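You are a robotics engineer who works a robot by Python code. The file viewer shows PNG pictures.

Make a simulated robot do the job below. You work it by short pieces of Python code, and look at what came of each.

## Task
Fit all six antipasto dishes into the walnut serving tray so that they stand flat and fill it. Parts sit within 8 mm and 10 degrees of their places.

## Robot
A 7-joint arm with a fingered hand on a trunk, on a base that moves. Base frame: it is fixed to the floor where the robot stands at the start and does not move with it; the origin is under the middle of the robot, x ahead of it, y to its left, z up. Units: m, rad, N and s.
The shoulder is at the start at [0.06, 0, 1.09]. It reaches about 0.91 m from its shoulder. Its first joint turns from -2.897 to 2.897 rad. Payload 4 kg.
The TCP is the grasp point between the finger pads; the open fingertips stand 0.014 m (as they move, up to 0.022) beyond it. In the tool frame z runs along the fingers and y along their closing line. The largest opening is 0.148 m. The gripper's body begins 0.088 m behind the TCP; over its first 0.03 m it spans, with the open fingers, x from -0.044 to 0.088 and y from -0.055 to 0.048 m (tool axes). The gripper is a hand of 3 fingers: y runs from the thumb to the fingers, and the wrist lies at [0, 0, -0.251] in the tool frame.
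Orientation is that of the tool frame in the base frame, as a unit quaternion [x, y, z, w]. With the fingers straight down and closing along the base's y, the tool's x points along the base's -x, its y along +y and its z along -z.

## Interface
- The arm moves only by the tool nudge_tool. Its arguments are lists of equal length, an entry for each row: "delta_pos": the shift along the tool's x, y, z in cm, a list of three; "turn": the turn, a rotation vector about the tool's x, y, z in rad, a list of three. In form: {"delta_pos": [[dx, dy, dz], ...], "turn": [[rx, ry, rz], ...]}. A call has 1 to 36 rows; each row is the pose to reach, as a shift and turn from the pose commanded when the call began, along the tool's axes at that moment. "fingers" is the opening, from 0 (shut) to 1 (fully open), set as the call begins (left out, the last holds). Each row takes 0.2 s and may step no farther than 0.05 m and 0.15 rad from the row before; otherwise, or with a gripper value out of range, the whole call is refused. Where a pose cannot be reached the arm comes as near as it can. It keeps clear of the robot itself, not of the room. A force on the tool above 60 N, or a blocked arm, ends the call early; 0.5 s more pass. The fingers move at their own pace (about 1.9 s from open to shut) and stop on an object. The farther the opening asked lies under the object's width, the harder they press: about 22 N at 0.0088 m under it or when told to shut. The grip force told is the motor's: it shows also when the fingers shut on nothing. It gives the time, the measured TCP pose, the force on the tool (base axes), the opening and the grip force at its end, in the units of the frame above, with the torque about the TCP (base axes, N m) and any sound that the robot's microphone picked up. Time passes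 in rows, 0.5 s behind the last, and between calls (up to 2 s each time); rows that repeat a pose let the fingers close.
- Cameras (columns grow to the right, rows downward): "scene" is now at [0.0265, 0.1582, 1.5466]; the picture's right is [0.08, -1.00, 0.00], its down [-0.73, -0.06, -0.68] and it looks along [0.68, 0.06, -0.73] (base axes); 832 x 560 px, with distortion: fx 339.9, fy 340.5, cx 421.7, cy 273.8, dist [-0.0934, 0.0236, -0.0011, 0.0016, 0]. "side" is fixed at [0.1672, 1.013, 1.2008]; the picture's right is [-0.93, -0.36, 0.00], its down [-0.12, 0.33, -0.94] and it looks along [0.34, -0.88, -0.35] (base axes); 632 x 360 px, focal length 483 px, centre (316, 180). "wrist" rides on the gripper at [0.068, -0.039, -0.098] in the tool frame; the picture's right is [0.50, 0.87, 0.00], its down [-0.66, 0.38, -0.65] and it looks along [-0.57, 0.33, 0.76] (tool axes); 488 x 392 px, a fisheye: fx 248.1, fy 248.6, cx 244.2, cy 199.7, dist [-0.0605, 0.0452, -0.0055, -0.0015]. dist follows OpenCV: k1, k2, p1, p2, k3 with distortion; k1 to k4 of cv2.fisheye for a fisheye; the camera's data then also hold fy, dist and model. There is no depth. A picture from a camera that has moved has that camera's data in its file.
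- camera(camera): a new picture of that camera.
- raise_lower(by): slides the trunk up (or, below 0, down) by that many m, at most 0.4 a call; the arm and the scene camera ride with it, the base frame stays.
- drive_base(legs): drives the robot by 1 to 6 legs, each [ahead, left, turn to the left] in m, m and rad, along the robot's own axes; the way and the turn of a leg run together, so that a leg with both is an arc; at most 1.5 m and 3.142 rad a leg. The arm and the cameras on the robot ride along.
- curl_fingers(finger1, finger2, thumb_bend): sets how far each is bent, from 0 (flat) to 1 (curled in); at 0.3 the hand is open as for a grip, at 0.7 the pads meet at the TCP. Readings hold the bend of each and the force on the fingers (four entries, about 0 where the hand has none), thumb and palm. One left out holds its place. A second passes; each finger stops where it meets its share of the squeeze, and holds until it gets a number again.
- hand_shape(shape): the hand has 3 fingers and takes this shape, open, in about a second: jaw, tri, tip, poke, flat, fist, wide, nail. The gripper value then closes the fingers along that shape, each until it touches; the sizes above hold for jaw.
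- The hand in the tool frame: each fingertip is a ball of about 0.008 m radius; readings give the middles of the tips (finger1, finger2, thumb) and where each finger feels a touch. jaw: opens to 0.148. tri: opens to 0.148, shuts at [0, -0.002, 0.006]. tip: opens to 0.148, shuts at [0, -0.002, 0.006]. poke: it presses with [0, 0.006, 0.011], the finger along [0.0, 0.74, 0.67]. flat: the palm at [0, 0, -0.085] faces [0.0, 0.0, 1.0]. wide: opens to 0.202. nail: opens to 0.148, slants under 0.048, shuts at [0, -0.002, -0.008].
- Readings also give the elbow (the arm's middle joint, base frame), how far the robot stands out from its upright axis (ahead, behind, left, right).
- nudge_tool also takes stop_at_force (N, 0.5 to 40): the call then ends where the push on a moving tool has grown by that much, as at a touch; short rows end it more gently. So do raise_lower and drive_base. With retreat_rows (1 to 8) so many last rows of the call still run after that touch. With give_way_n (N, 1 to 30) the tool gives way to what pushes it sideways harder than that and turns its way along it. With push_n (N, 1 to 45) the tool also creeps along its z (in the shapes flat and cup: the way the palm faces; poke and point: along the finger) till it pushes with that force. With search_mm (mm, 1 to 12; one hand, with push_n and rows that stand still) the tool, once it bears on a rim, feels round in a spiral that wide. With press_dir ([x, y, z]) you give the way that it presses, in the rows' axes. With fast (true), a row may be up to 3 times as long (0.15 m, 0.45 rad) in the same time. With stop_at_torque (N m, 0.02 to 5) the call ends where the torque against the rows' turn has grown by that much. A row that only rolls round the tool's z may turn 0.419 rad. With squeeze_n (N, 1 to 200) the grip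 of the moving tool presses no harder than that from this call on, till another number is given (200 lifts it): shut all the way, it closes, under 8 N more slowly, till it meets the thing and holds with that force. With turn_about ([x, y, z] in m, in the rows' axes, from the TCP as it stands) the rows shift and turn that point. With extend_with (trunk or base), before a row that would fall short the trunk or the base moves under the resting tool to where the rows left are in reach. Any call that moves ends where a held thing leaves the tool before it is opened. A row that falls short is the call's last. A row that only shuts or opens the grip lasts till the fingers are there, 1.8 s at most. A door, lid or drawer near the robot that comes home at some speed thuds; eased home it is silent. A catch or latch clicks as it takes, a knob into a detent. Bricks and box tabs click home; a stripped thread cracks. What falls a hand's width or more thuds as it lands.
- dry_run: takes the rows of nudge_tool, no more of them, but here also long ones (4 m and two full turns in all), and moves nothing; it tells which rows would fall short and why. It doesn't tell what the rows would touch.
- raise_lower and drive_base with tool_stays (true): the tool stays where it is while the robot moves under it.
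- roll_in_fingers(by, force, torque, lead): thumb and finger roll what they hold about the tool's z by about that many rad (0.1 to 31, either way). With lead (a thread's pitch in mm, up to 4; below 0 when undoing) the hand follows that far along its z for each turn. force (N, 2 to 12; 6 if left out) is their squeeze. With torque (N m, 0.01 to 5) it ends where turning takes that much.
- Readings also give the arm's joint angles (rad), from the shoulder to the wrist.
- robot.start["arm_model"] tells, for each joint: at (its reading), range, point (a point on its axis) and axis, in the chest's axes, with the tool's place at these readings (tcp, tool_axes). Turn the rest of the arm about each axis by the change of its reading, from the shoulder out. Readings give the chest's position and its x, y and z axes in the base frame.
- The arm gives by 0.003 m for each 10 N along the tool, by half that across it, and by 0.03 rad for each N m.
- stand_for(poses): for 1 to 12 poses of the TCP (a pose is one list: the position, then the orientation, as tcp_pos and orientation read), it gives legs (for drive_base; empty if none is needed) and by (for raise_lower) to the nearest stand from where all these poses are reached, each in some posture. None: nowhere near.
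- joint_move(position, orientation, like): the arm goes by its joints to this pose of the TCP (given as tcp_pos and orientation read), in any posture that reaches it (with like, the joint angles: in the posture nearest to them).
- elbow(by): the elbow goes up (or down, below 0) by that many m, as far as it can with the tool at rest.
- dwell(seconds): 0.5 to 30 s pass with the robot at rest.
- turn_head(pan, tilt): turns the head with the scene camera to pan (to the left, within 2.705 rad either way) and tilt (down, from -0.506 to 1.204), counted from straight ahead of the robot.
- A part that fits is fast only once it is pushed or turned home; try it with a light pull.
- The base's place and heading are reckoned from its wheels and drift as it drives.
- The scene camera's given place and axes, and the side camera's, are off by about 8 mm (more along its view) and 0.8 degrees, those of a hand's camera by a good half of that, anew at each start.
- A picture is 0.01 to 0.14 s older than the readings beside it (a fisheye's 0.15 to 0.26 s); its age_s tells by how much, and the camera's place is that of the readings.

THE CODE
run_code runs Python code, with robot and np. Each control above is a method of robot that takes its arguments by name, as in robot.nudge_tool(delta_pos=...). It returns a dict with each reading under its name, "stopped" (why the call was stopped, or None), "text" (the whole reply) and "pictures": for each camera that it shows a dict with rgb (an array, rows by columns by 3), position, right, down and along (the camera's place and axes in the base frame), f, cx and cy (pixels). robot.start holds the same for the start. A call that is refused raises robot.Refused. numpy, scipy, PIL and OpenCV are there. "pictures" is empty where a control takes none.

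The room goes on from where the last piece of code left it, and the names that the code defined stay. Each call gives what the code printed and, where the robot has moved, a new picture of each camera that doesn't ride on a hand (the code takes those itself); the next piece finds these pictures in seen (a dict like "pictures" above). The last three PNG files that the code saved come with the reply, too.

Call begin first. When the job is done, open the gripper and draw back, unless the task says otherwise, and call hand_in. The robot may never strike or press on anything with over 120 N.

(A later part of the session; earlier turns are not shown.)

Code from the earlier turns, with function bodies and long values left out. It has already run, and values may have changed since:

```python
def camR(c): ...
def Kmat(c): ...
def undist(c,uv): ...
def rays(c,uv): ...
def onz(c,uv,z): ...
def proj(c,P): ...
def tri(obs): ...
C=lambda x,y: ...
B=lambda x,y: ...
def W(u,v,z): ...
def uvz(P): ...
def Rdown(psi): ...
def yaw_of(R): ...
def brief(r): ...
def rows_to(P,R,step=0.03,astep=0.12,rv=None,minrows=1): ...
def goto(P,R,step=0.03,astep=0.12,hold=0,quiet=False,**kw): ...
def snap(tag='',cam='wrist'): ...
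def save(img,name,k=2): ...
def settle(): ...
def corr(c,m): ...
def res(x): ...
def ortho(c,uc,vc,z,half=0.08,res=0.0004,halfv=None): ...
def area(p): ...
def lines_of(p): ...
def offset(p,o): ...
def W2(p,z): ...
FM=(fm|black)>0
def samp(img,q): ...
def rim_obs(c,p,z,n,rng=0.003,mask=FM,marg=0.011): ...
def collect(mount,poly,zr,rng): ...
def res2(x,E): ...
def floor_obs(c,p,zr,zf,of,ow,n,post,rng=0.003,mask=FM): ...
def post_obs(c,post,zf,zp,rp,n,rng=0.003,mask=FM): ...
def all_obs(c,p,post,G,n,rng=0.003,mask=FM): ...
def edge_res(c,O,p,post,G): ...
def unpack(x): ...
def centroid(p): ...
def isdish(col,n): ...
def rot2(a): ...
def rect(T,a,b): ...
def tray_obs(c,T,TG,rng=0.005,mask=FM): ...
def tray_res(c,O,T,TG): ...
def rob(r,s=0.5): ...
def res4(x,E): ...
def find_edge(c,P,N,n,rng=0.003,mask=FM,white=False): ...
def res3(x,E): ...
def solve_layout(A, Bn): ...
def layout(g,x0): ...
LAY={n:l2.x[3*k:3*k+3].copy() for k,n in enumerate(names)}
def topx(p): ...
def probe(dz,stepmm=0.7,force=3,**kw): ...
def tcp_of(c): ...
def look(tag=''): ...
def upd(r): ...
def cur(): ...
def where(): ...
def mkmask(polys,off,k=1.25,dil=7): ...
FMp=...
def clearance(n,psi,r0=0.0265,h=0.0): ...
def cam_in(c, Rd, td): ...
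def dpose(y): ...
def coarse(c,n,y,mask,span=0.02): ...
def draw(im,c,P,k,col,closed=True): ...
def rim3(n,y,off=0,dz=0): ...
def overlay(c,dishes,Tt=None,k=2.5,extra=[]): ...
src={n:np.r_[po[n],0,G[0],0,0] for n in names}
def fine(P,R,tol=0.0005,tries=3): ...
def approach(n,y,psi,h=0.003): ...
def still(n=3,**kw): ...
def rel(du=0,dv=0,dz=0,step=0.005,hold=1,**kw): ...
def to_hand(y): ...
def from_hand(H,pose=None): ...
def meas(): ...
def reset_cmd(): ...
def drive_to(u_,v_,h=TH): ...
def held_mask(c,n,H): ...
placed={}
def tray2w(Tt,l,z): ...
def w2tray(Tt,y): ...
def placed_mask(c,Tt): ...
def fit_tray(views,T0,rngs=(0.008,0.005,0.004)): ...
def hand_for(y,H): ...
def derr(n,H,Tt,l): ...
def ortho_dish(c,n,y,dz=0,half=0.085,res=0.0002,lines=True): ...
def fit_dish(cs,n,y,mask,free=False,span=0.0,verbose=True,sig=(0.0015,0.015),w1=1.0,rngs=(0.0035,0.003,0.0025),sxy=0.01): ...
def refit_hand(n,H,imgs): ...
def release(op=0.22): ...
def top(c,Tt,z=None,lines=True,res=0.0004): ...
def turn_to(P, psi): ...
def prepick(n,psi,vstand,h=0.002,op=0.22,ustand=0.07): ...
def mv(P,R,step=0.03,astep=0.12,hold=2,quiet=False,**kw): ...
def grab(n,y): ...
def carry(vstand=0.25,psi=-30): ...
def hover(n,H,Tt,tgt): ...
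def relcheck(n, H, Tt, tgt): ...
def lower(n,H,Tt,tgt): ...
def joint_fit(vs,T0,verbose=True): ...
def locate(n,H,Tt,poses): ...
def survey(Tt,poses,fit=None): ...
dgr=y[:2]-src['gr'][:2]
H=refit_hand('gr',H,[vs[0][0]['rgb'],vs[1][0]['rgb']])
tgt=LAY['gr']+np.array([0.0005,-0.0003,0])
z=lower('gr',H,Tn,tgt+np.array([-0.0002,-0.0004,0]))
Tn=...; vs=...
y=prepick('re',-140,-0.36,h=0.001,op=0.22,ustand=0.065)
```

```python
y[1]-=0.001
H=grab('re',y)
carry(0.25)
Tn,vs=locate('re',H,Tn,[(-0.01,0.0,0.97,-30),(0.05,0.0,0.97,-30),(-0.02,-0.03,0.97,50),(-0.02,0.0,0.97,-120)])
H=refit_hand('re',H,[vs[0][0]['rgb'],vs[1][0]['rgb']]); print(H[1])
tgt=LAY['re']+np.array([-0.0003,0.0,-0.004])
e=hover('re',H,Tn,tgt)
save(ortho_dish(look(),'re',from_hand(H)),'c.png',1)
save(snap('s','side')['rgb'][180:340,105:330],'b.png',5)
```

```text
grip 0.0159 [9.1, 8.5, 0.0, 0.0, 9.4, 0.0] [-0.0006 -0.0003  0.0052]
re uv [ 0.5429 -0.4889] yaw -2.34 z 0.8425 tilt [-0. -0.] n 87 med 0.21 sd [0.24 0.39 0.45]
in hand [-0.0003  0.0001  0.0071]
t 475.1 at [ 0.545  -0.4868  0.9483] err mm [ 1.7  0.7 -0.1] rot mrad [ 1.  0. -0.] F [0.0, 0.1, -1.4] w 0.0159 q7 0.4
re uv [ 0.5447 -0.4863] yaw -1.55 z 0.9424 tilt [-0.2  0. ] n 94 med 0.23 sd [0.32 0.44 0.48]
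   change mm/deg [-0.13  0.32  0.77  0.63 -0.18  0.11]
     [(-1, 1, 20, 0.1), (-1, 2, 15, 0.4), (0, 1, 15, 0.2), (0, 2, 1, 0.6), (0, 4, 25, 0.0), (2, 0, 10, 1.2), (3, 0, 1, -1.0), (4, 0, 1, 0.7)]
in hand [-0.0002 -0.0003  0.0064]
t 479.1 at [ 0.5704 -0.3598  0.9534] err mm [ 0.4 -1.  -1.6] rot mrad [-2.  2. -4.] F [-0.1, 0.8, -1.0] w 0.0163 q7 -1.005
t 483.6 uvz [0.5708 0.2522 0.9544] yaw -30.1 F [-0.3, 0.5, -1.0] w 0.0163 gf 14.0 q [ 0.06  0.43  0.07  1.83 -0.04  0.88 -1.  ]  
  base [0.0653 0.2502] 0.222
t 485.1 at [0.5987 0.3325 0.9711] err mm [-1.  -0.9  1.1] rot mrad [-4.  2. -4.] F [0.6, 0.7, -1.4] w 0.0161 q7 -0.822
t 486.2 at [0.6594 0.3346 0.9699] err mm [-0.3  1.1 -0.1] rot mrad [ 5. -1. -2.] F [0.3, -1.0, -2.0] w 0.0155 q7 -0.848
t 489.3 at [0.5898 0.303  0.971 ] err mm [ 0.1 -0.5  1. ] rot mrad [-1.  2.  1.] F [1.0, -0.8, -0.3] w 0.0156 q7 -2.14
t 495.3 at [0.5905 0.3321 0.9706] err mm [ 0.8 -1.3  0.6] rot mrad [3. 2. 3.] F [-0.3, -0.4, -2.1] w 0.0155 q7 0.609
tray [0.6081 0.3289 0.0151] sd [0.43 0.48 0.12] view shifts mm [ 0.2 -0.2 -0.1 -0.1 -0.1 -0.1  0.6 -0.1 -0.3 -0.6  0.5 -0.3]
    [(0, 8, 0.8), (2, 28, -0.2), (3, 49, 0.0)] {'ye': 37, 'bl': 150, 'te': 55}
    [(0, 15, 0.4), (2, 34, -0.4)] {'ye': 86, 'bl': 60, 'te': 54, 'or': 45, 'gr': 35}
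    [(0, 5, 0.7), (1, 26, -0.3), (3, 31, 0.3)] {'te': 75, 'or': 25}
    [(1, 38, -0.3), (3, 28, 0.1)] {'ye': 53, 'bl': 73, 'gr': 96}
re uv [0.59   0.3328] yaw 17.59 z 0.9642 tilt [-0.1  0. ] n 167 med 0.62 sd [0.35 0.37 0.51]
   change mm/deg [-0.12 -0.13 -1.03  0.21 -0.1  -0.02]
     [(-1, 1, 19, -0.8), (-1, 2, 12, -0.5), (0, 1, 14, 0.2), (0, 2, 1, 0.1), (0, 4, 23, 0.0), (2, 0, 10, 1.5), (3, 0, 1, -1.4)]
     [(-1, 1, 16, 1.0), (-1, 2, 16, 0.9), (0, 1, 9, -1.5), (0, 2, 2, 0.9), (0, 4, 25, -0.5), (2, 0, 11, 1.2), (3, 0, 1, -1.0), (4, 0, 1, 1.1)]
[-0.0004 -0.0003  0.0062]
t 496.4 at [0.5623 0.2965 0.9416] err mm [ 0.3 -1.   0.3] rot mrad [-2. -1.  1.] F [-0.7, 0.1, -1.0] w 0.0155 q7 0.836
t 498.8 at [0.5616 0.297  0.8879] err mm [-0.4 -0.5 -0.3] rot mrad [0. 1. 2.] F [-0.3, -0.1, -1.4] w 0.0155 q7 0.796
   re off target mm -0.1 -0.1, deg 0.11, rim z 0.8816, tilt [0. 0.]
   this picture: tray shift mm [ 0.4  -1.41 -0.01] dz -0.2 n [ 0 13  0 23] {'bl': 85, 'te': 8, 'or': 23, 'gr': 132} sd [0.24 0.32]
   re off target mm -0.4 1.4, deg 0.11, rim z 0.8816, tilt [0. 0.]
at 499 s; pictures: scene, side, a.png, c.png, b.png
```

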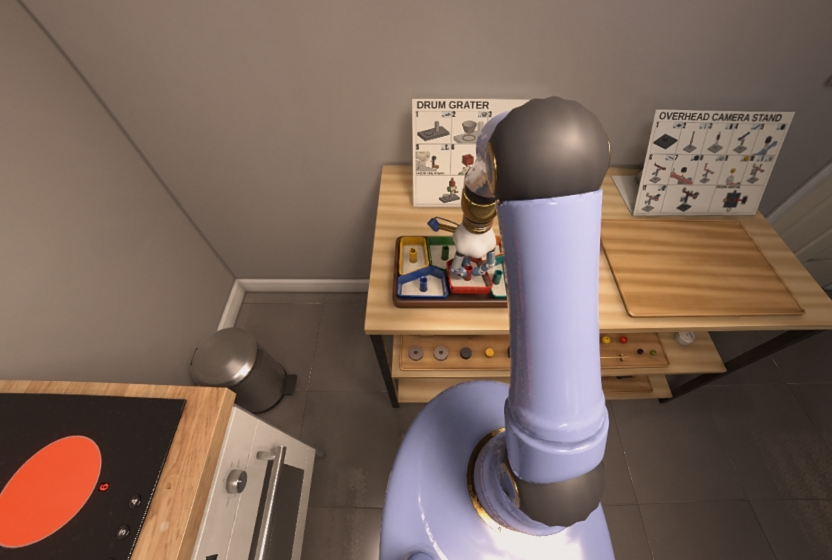

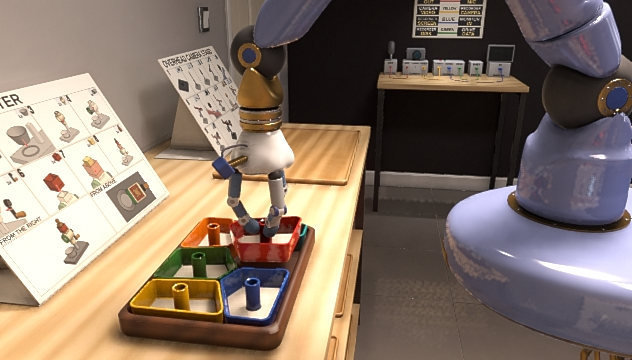

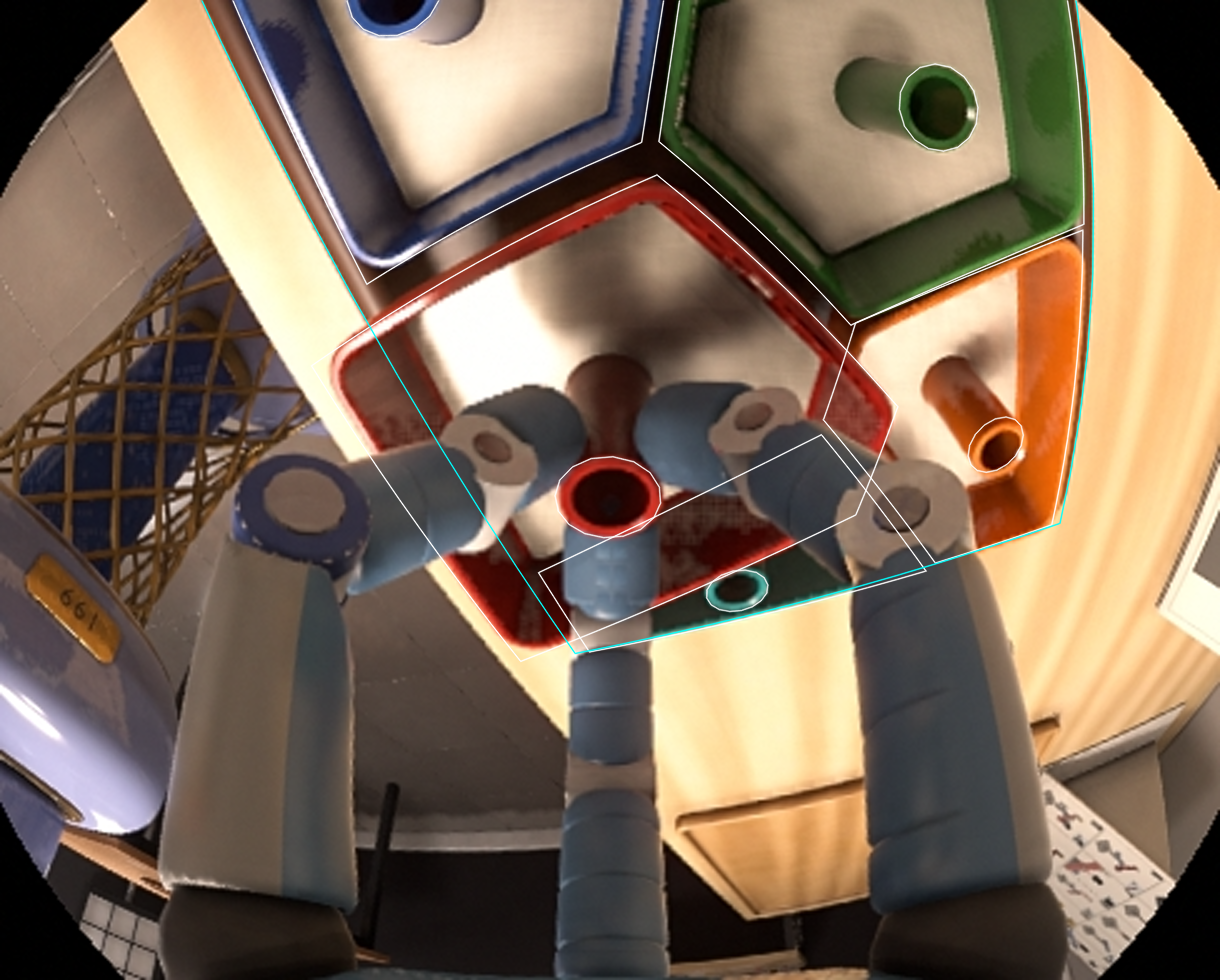

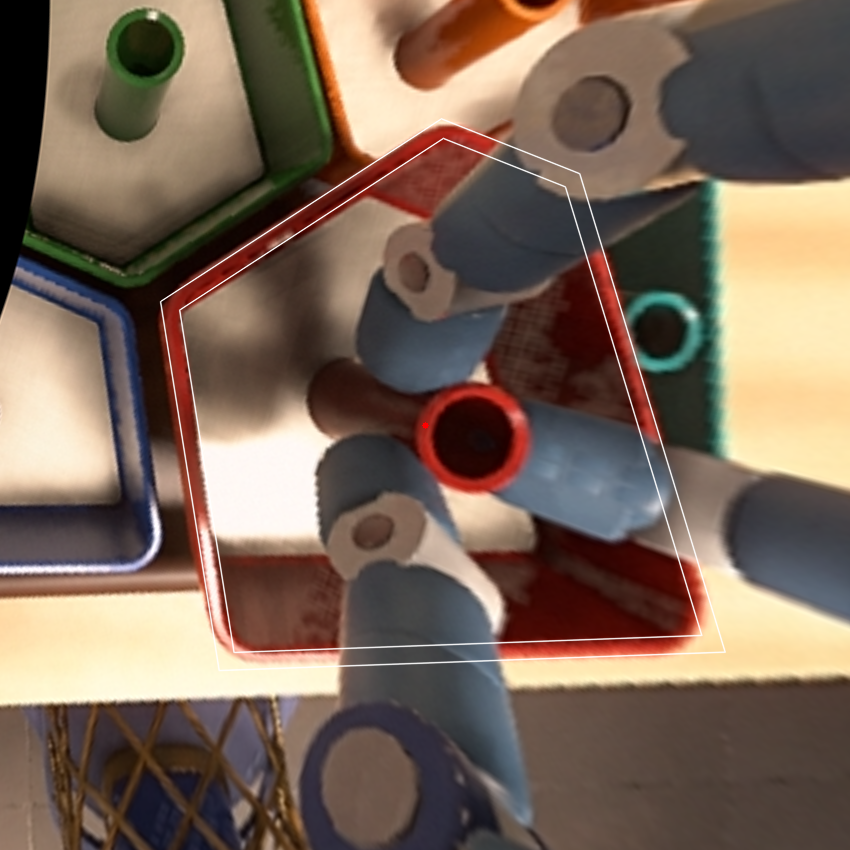

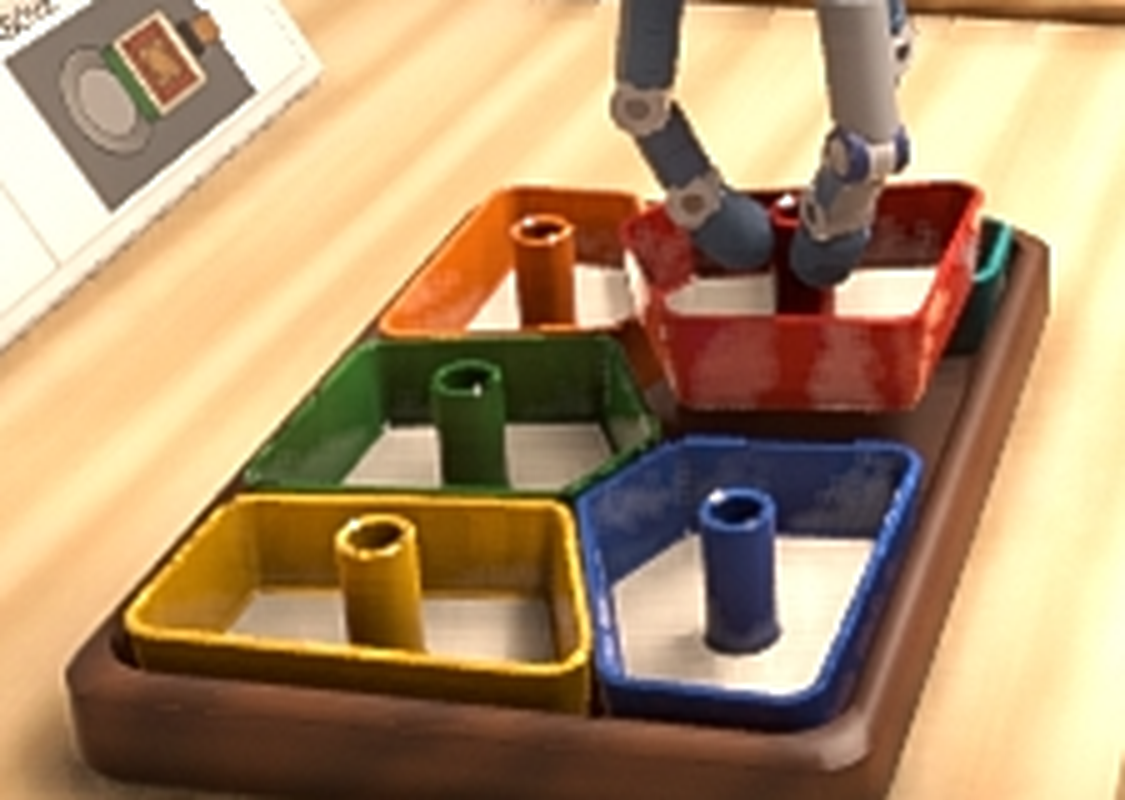

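```python
z=lower('re',H,Tn,tgt+np.array([0.0002,-0.0009,0]))
if z<0.8455:
    placed['re']=w2tray(Tn,from_hand(H,meas())); release(0.22)
    still(9,fingers=1.0); FMp_old=FMp; FMp=FM
    Tn,vs=survey(Tn,[(0.0,0.0,0.99,-30),(-0.01,0.0,0.99,-210),(0.0,0.04,1.0,-120),(0.0,-0.04,1.0,50)])
    ims=[top(c,Tn,lines=False) for c in vs[:2]]; save(np.hstack(ims),'a.png',1)
```

```text
t 502.8 at [0.5616 0.2967 0.8554] err mm [-0.6  0.1  0.2] rot mrad [1. 1. 2.] F [-0.2, -0.9, -1.0] w 0.0155 q7 0.775
   re off target mm -0.3 0.2, deg 0.11, rim z 0.8489, tilt [0.  0.1]
t 505.9 uvz [0.5629 0.2965 0.8496] yaw -138.9 F [-0.5, -1.2, 0.3] w 0.0156 gf 14.1 q [-0.26  0.63 -0.2   1.91  0.22  0.62  0.77] STOP stopped in row 13: the force on the tool changed by as much as was asked; the commanded pose now lies on the row's line, as far along as the tool got
   re off target mm 0.9 1.0, deg 0.15, rim z 0.8439, tilt [ 0.1 -0. ]
[0.5, 0.1, 0.3] [0.01, -0.01, -0.01]
   this picture: tray shift mm [ 1.03 -0.88  0.01] dz -0.5 n [0 0 0 9] {'bl': 88, 'te': 21, 'or': 55, 'gr': 110} sd [0.22 0.26]
   re off target mm -0.1 1.9, deg 0.14, rim z 0.8439, tilt [ 0.1 -0. ]
rim z 0.8436620053115864
open 0.0322 [-0.6, -0.1, 0.3] [0.0, 0.1, 0.1, 0.1, 0.0, 0.0]
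t 511.8 at [0.5624 0.2968 0.9398] err mm [-0.1  0.1  0.1] rot mrad [-1. -1.  0.] F [0.1, -0.7, -0.8] w 0.0322 q7 0.827
t 518.9 at [0.608  0.3288 0.9904] err mm [-0.1 -0.1  0.4] rot mrad [-2. -3. -1.] F [0.4, 0.4, 0.9] w 0.1476 q7 -0.813
t 525.4 at [0.5967 0.3292 0.9907] err mm [-1.4  0.3  0.7] rot mrad [ 4.  1. -5.] F [-1.2, -0.1, 0.2] w 0.1476 q7 2.054
t 528.7 at [0.6072 0.3695 1.    ] err mm [-0.9  0.6 -0. ] rot mrad [0. 0. 2.] F [0.5, 0.2, -0.5] w 0.1476 q7 0.709
t 535.0 at [0.6083 0.2885 0.9997] err mm [ 0.2 -0.4 -0.3] rot mrad [1. 3. 5.] F [0.4, 0.7, -0.2] w 0.1476 q7 -2.18
tray [0.6074 0.3269 0.0155] sd [0.43 0.44 0.1 ] view shifts mm [-1.2 -0.3 -0.3  0.2  0.6 -0.7  0.5 -0.2 -0.4  0.6 -0.  -0.2]
    [(0, 17, 0.2), (1, 7, 0.2), (2, 37, -0.2), (3, 20, -0.3)] {'ye': 34, 'bl': 152, 'te': 64, 'or': 17, 'gr': 109, 're': 188}
    [(0, 15, 0.5), (1, 1, -0.9), (2, 37, -0.1), (3, 17, -0.1)] {'ye': 163, 'bl': 19, 'te': 16, 'or': 66, 'gr': 166, 're': 33}
    [(1, 64, -0.2), (3, 64, 0.1)] {'ye': 155, 'bl': 62, 'or': 31, 'gr': 99, 're': 36}
    [(1, 39, -0.7), (3, 64, 0.0)] {'bl': 55, 'te': 35, 'or': 139, 'gr': 125, 're': 149}
ye uv [0.6407 0.4301] yaw -158.68 z 0.8446 tilt [-0.4  0.1] n 377 med 0.40 sd [0.32 0.29 0.4 ]
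   ye vs layout: mm -1.6 -0.9 deg 0.01
bl uv [0.5524 0.4015] yaw 140.16 z 0.8457 tilt [-0.3  0.2] n 305 med 0.34 sd [0.23 0.39 0.5 ]
   bl vs layout: mm 1.2 -0.1 deg -1.53
te uv [0.5758 0.2182] yaw 111.31 z 0.8445 tilt [-0.1 -0. ] n 178 med 0.25 sd [0.4  0.29 0.55]
   te vs layout: mm -1.0 0.5 deg 0.13
or uv [0.6639 0.249 ] yaw -38.27 z 0.8435 tilt [-0.1 -0.1] n 315 med 0.29 sd [0.29 0.36 0.48]
   or vs layout: mm -0.5 0.6 deg 0.10
gr uv [0.6505 0.3462] yaw -94.54 z 0.8458 tilt [-0.3  0.3] n 453 med 0.46 sd [0.32 0.3  0.5 ]
   gr vs layout: mm -0.4 -0.9 deg -0.46
re uv [0.5622 0.2962] yaw -2.55 z 0.8448 tilt [0.1 0.3] n 505 med 0.35 sd [0.24 0.22 0.46]
   re vs layout: mm 1.0 0.6 deg -1.32
at 535 s; pictures: scene, side, b.png, c.png, a.png
```

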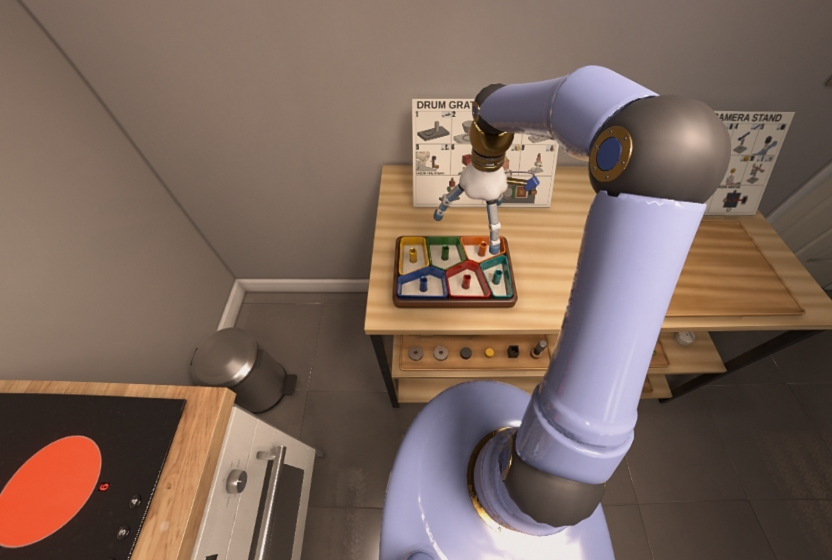

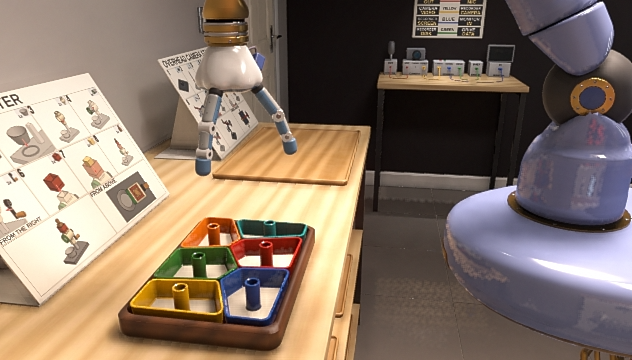

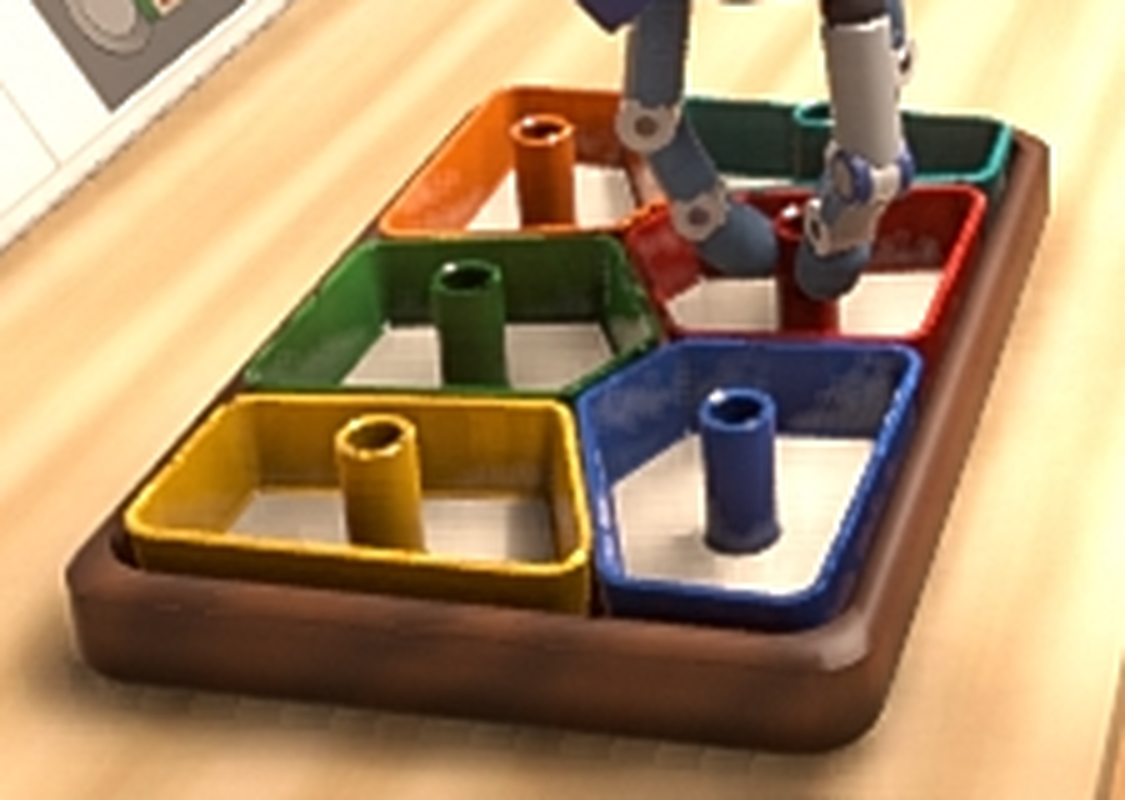

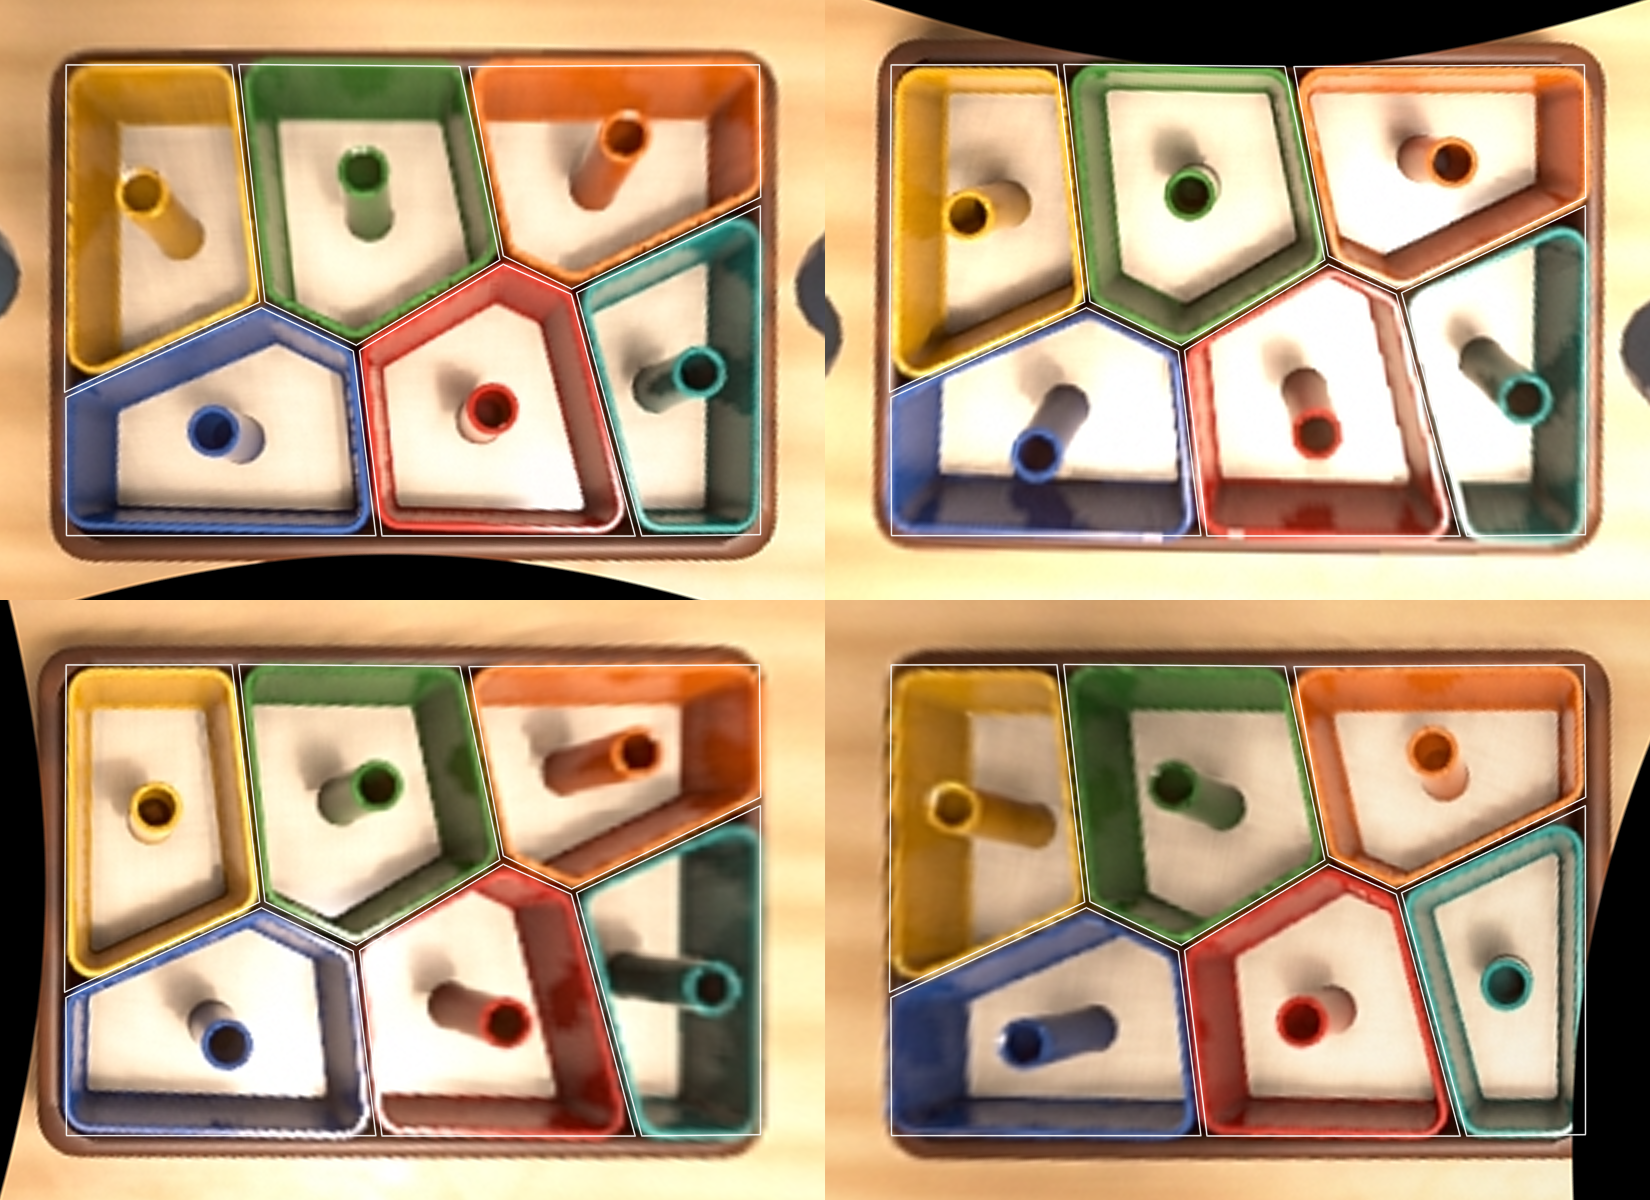

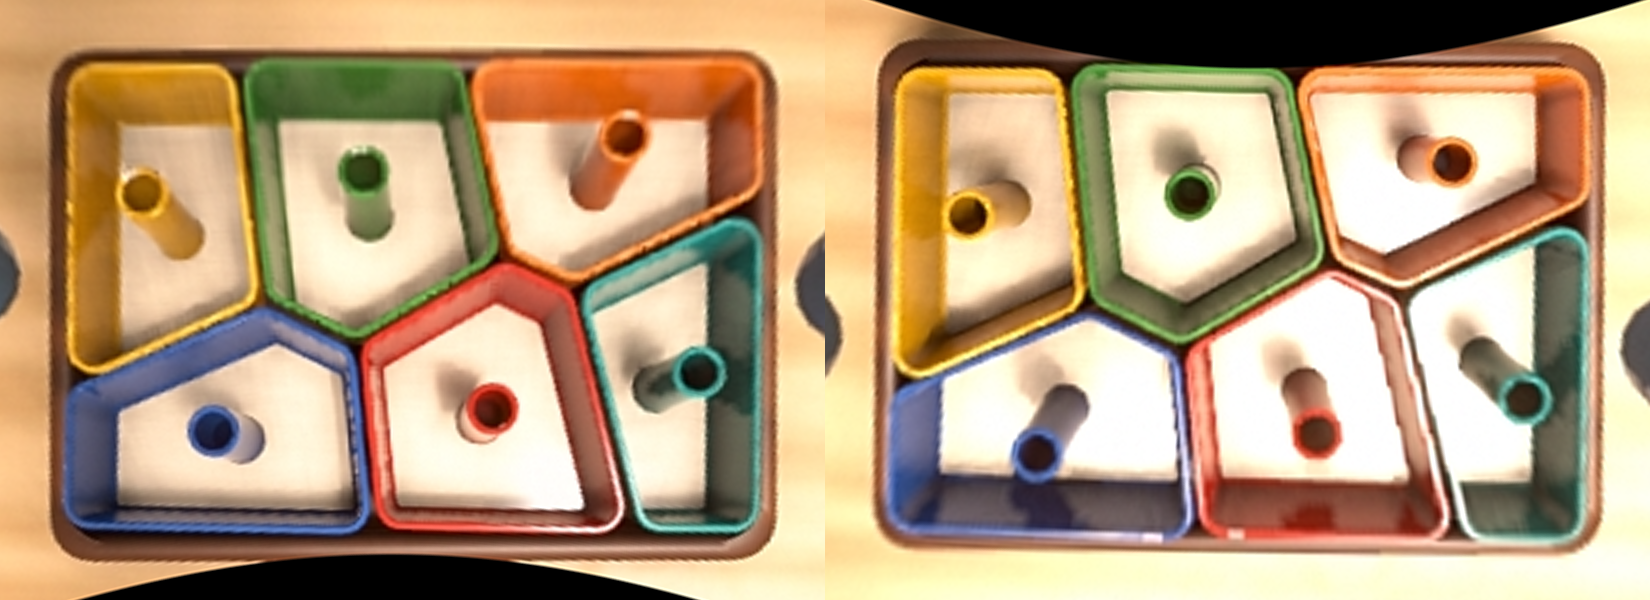

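```python
turn_to(W(0.44,0.08,1.05),-30)
r=upd(robot.dwell(seconds=2)); brief(r)
a=snap('end','side')['rgb']; b=snap('end','scene')['rgb']
save(a[190:360,105:330],'a.png',5); save(b[200:330,360:560],'b.png',5)
```

```text
t 538.1 at [0.4409 0.0815 1.0503] err mm [0.9 1.5 0.3] rot mrad [ 3. -4. -2.] F [0.0, -1.1, -0.8] w 0.1476 q7 -1.529
t 540.1 uvz [0.4417 0.0817 1.0502] yaw -30.1 F [0.8, 1.3, 0.1] w 0.1476 gf 0.1 q [ 0.61  0.07  0.11  2.01 -0.    1.06 -1.53]
at 540 s; pictures: scene, side, a.png, b.png
```

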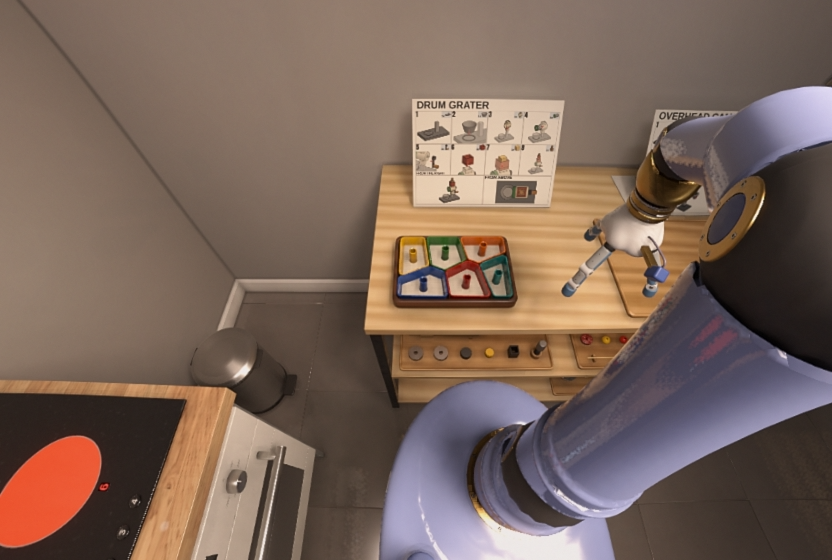

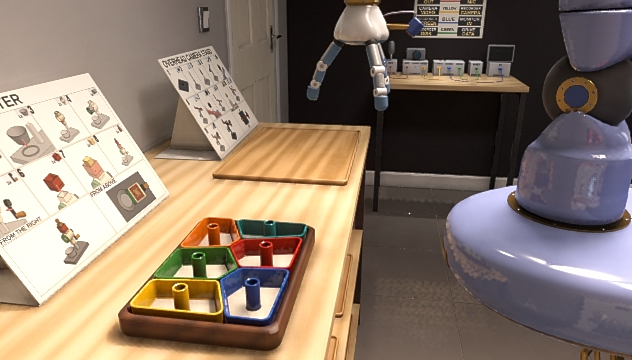

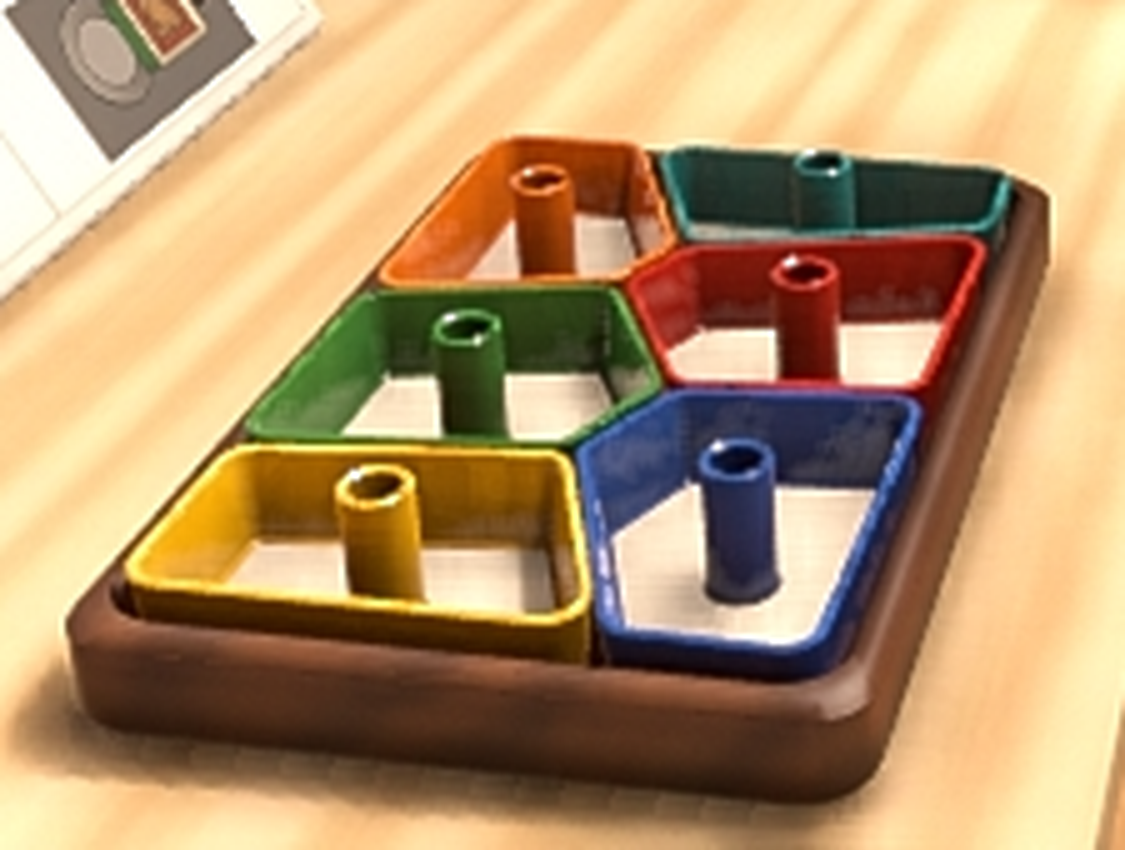

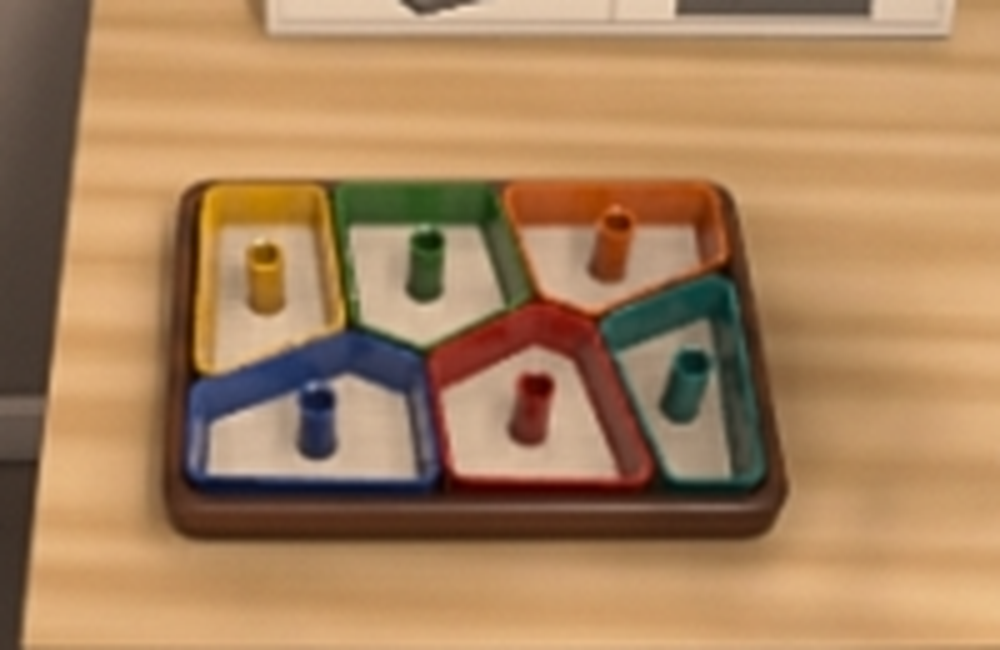

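Request:
hand_in()

```text
Handed in.
```

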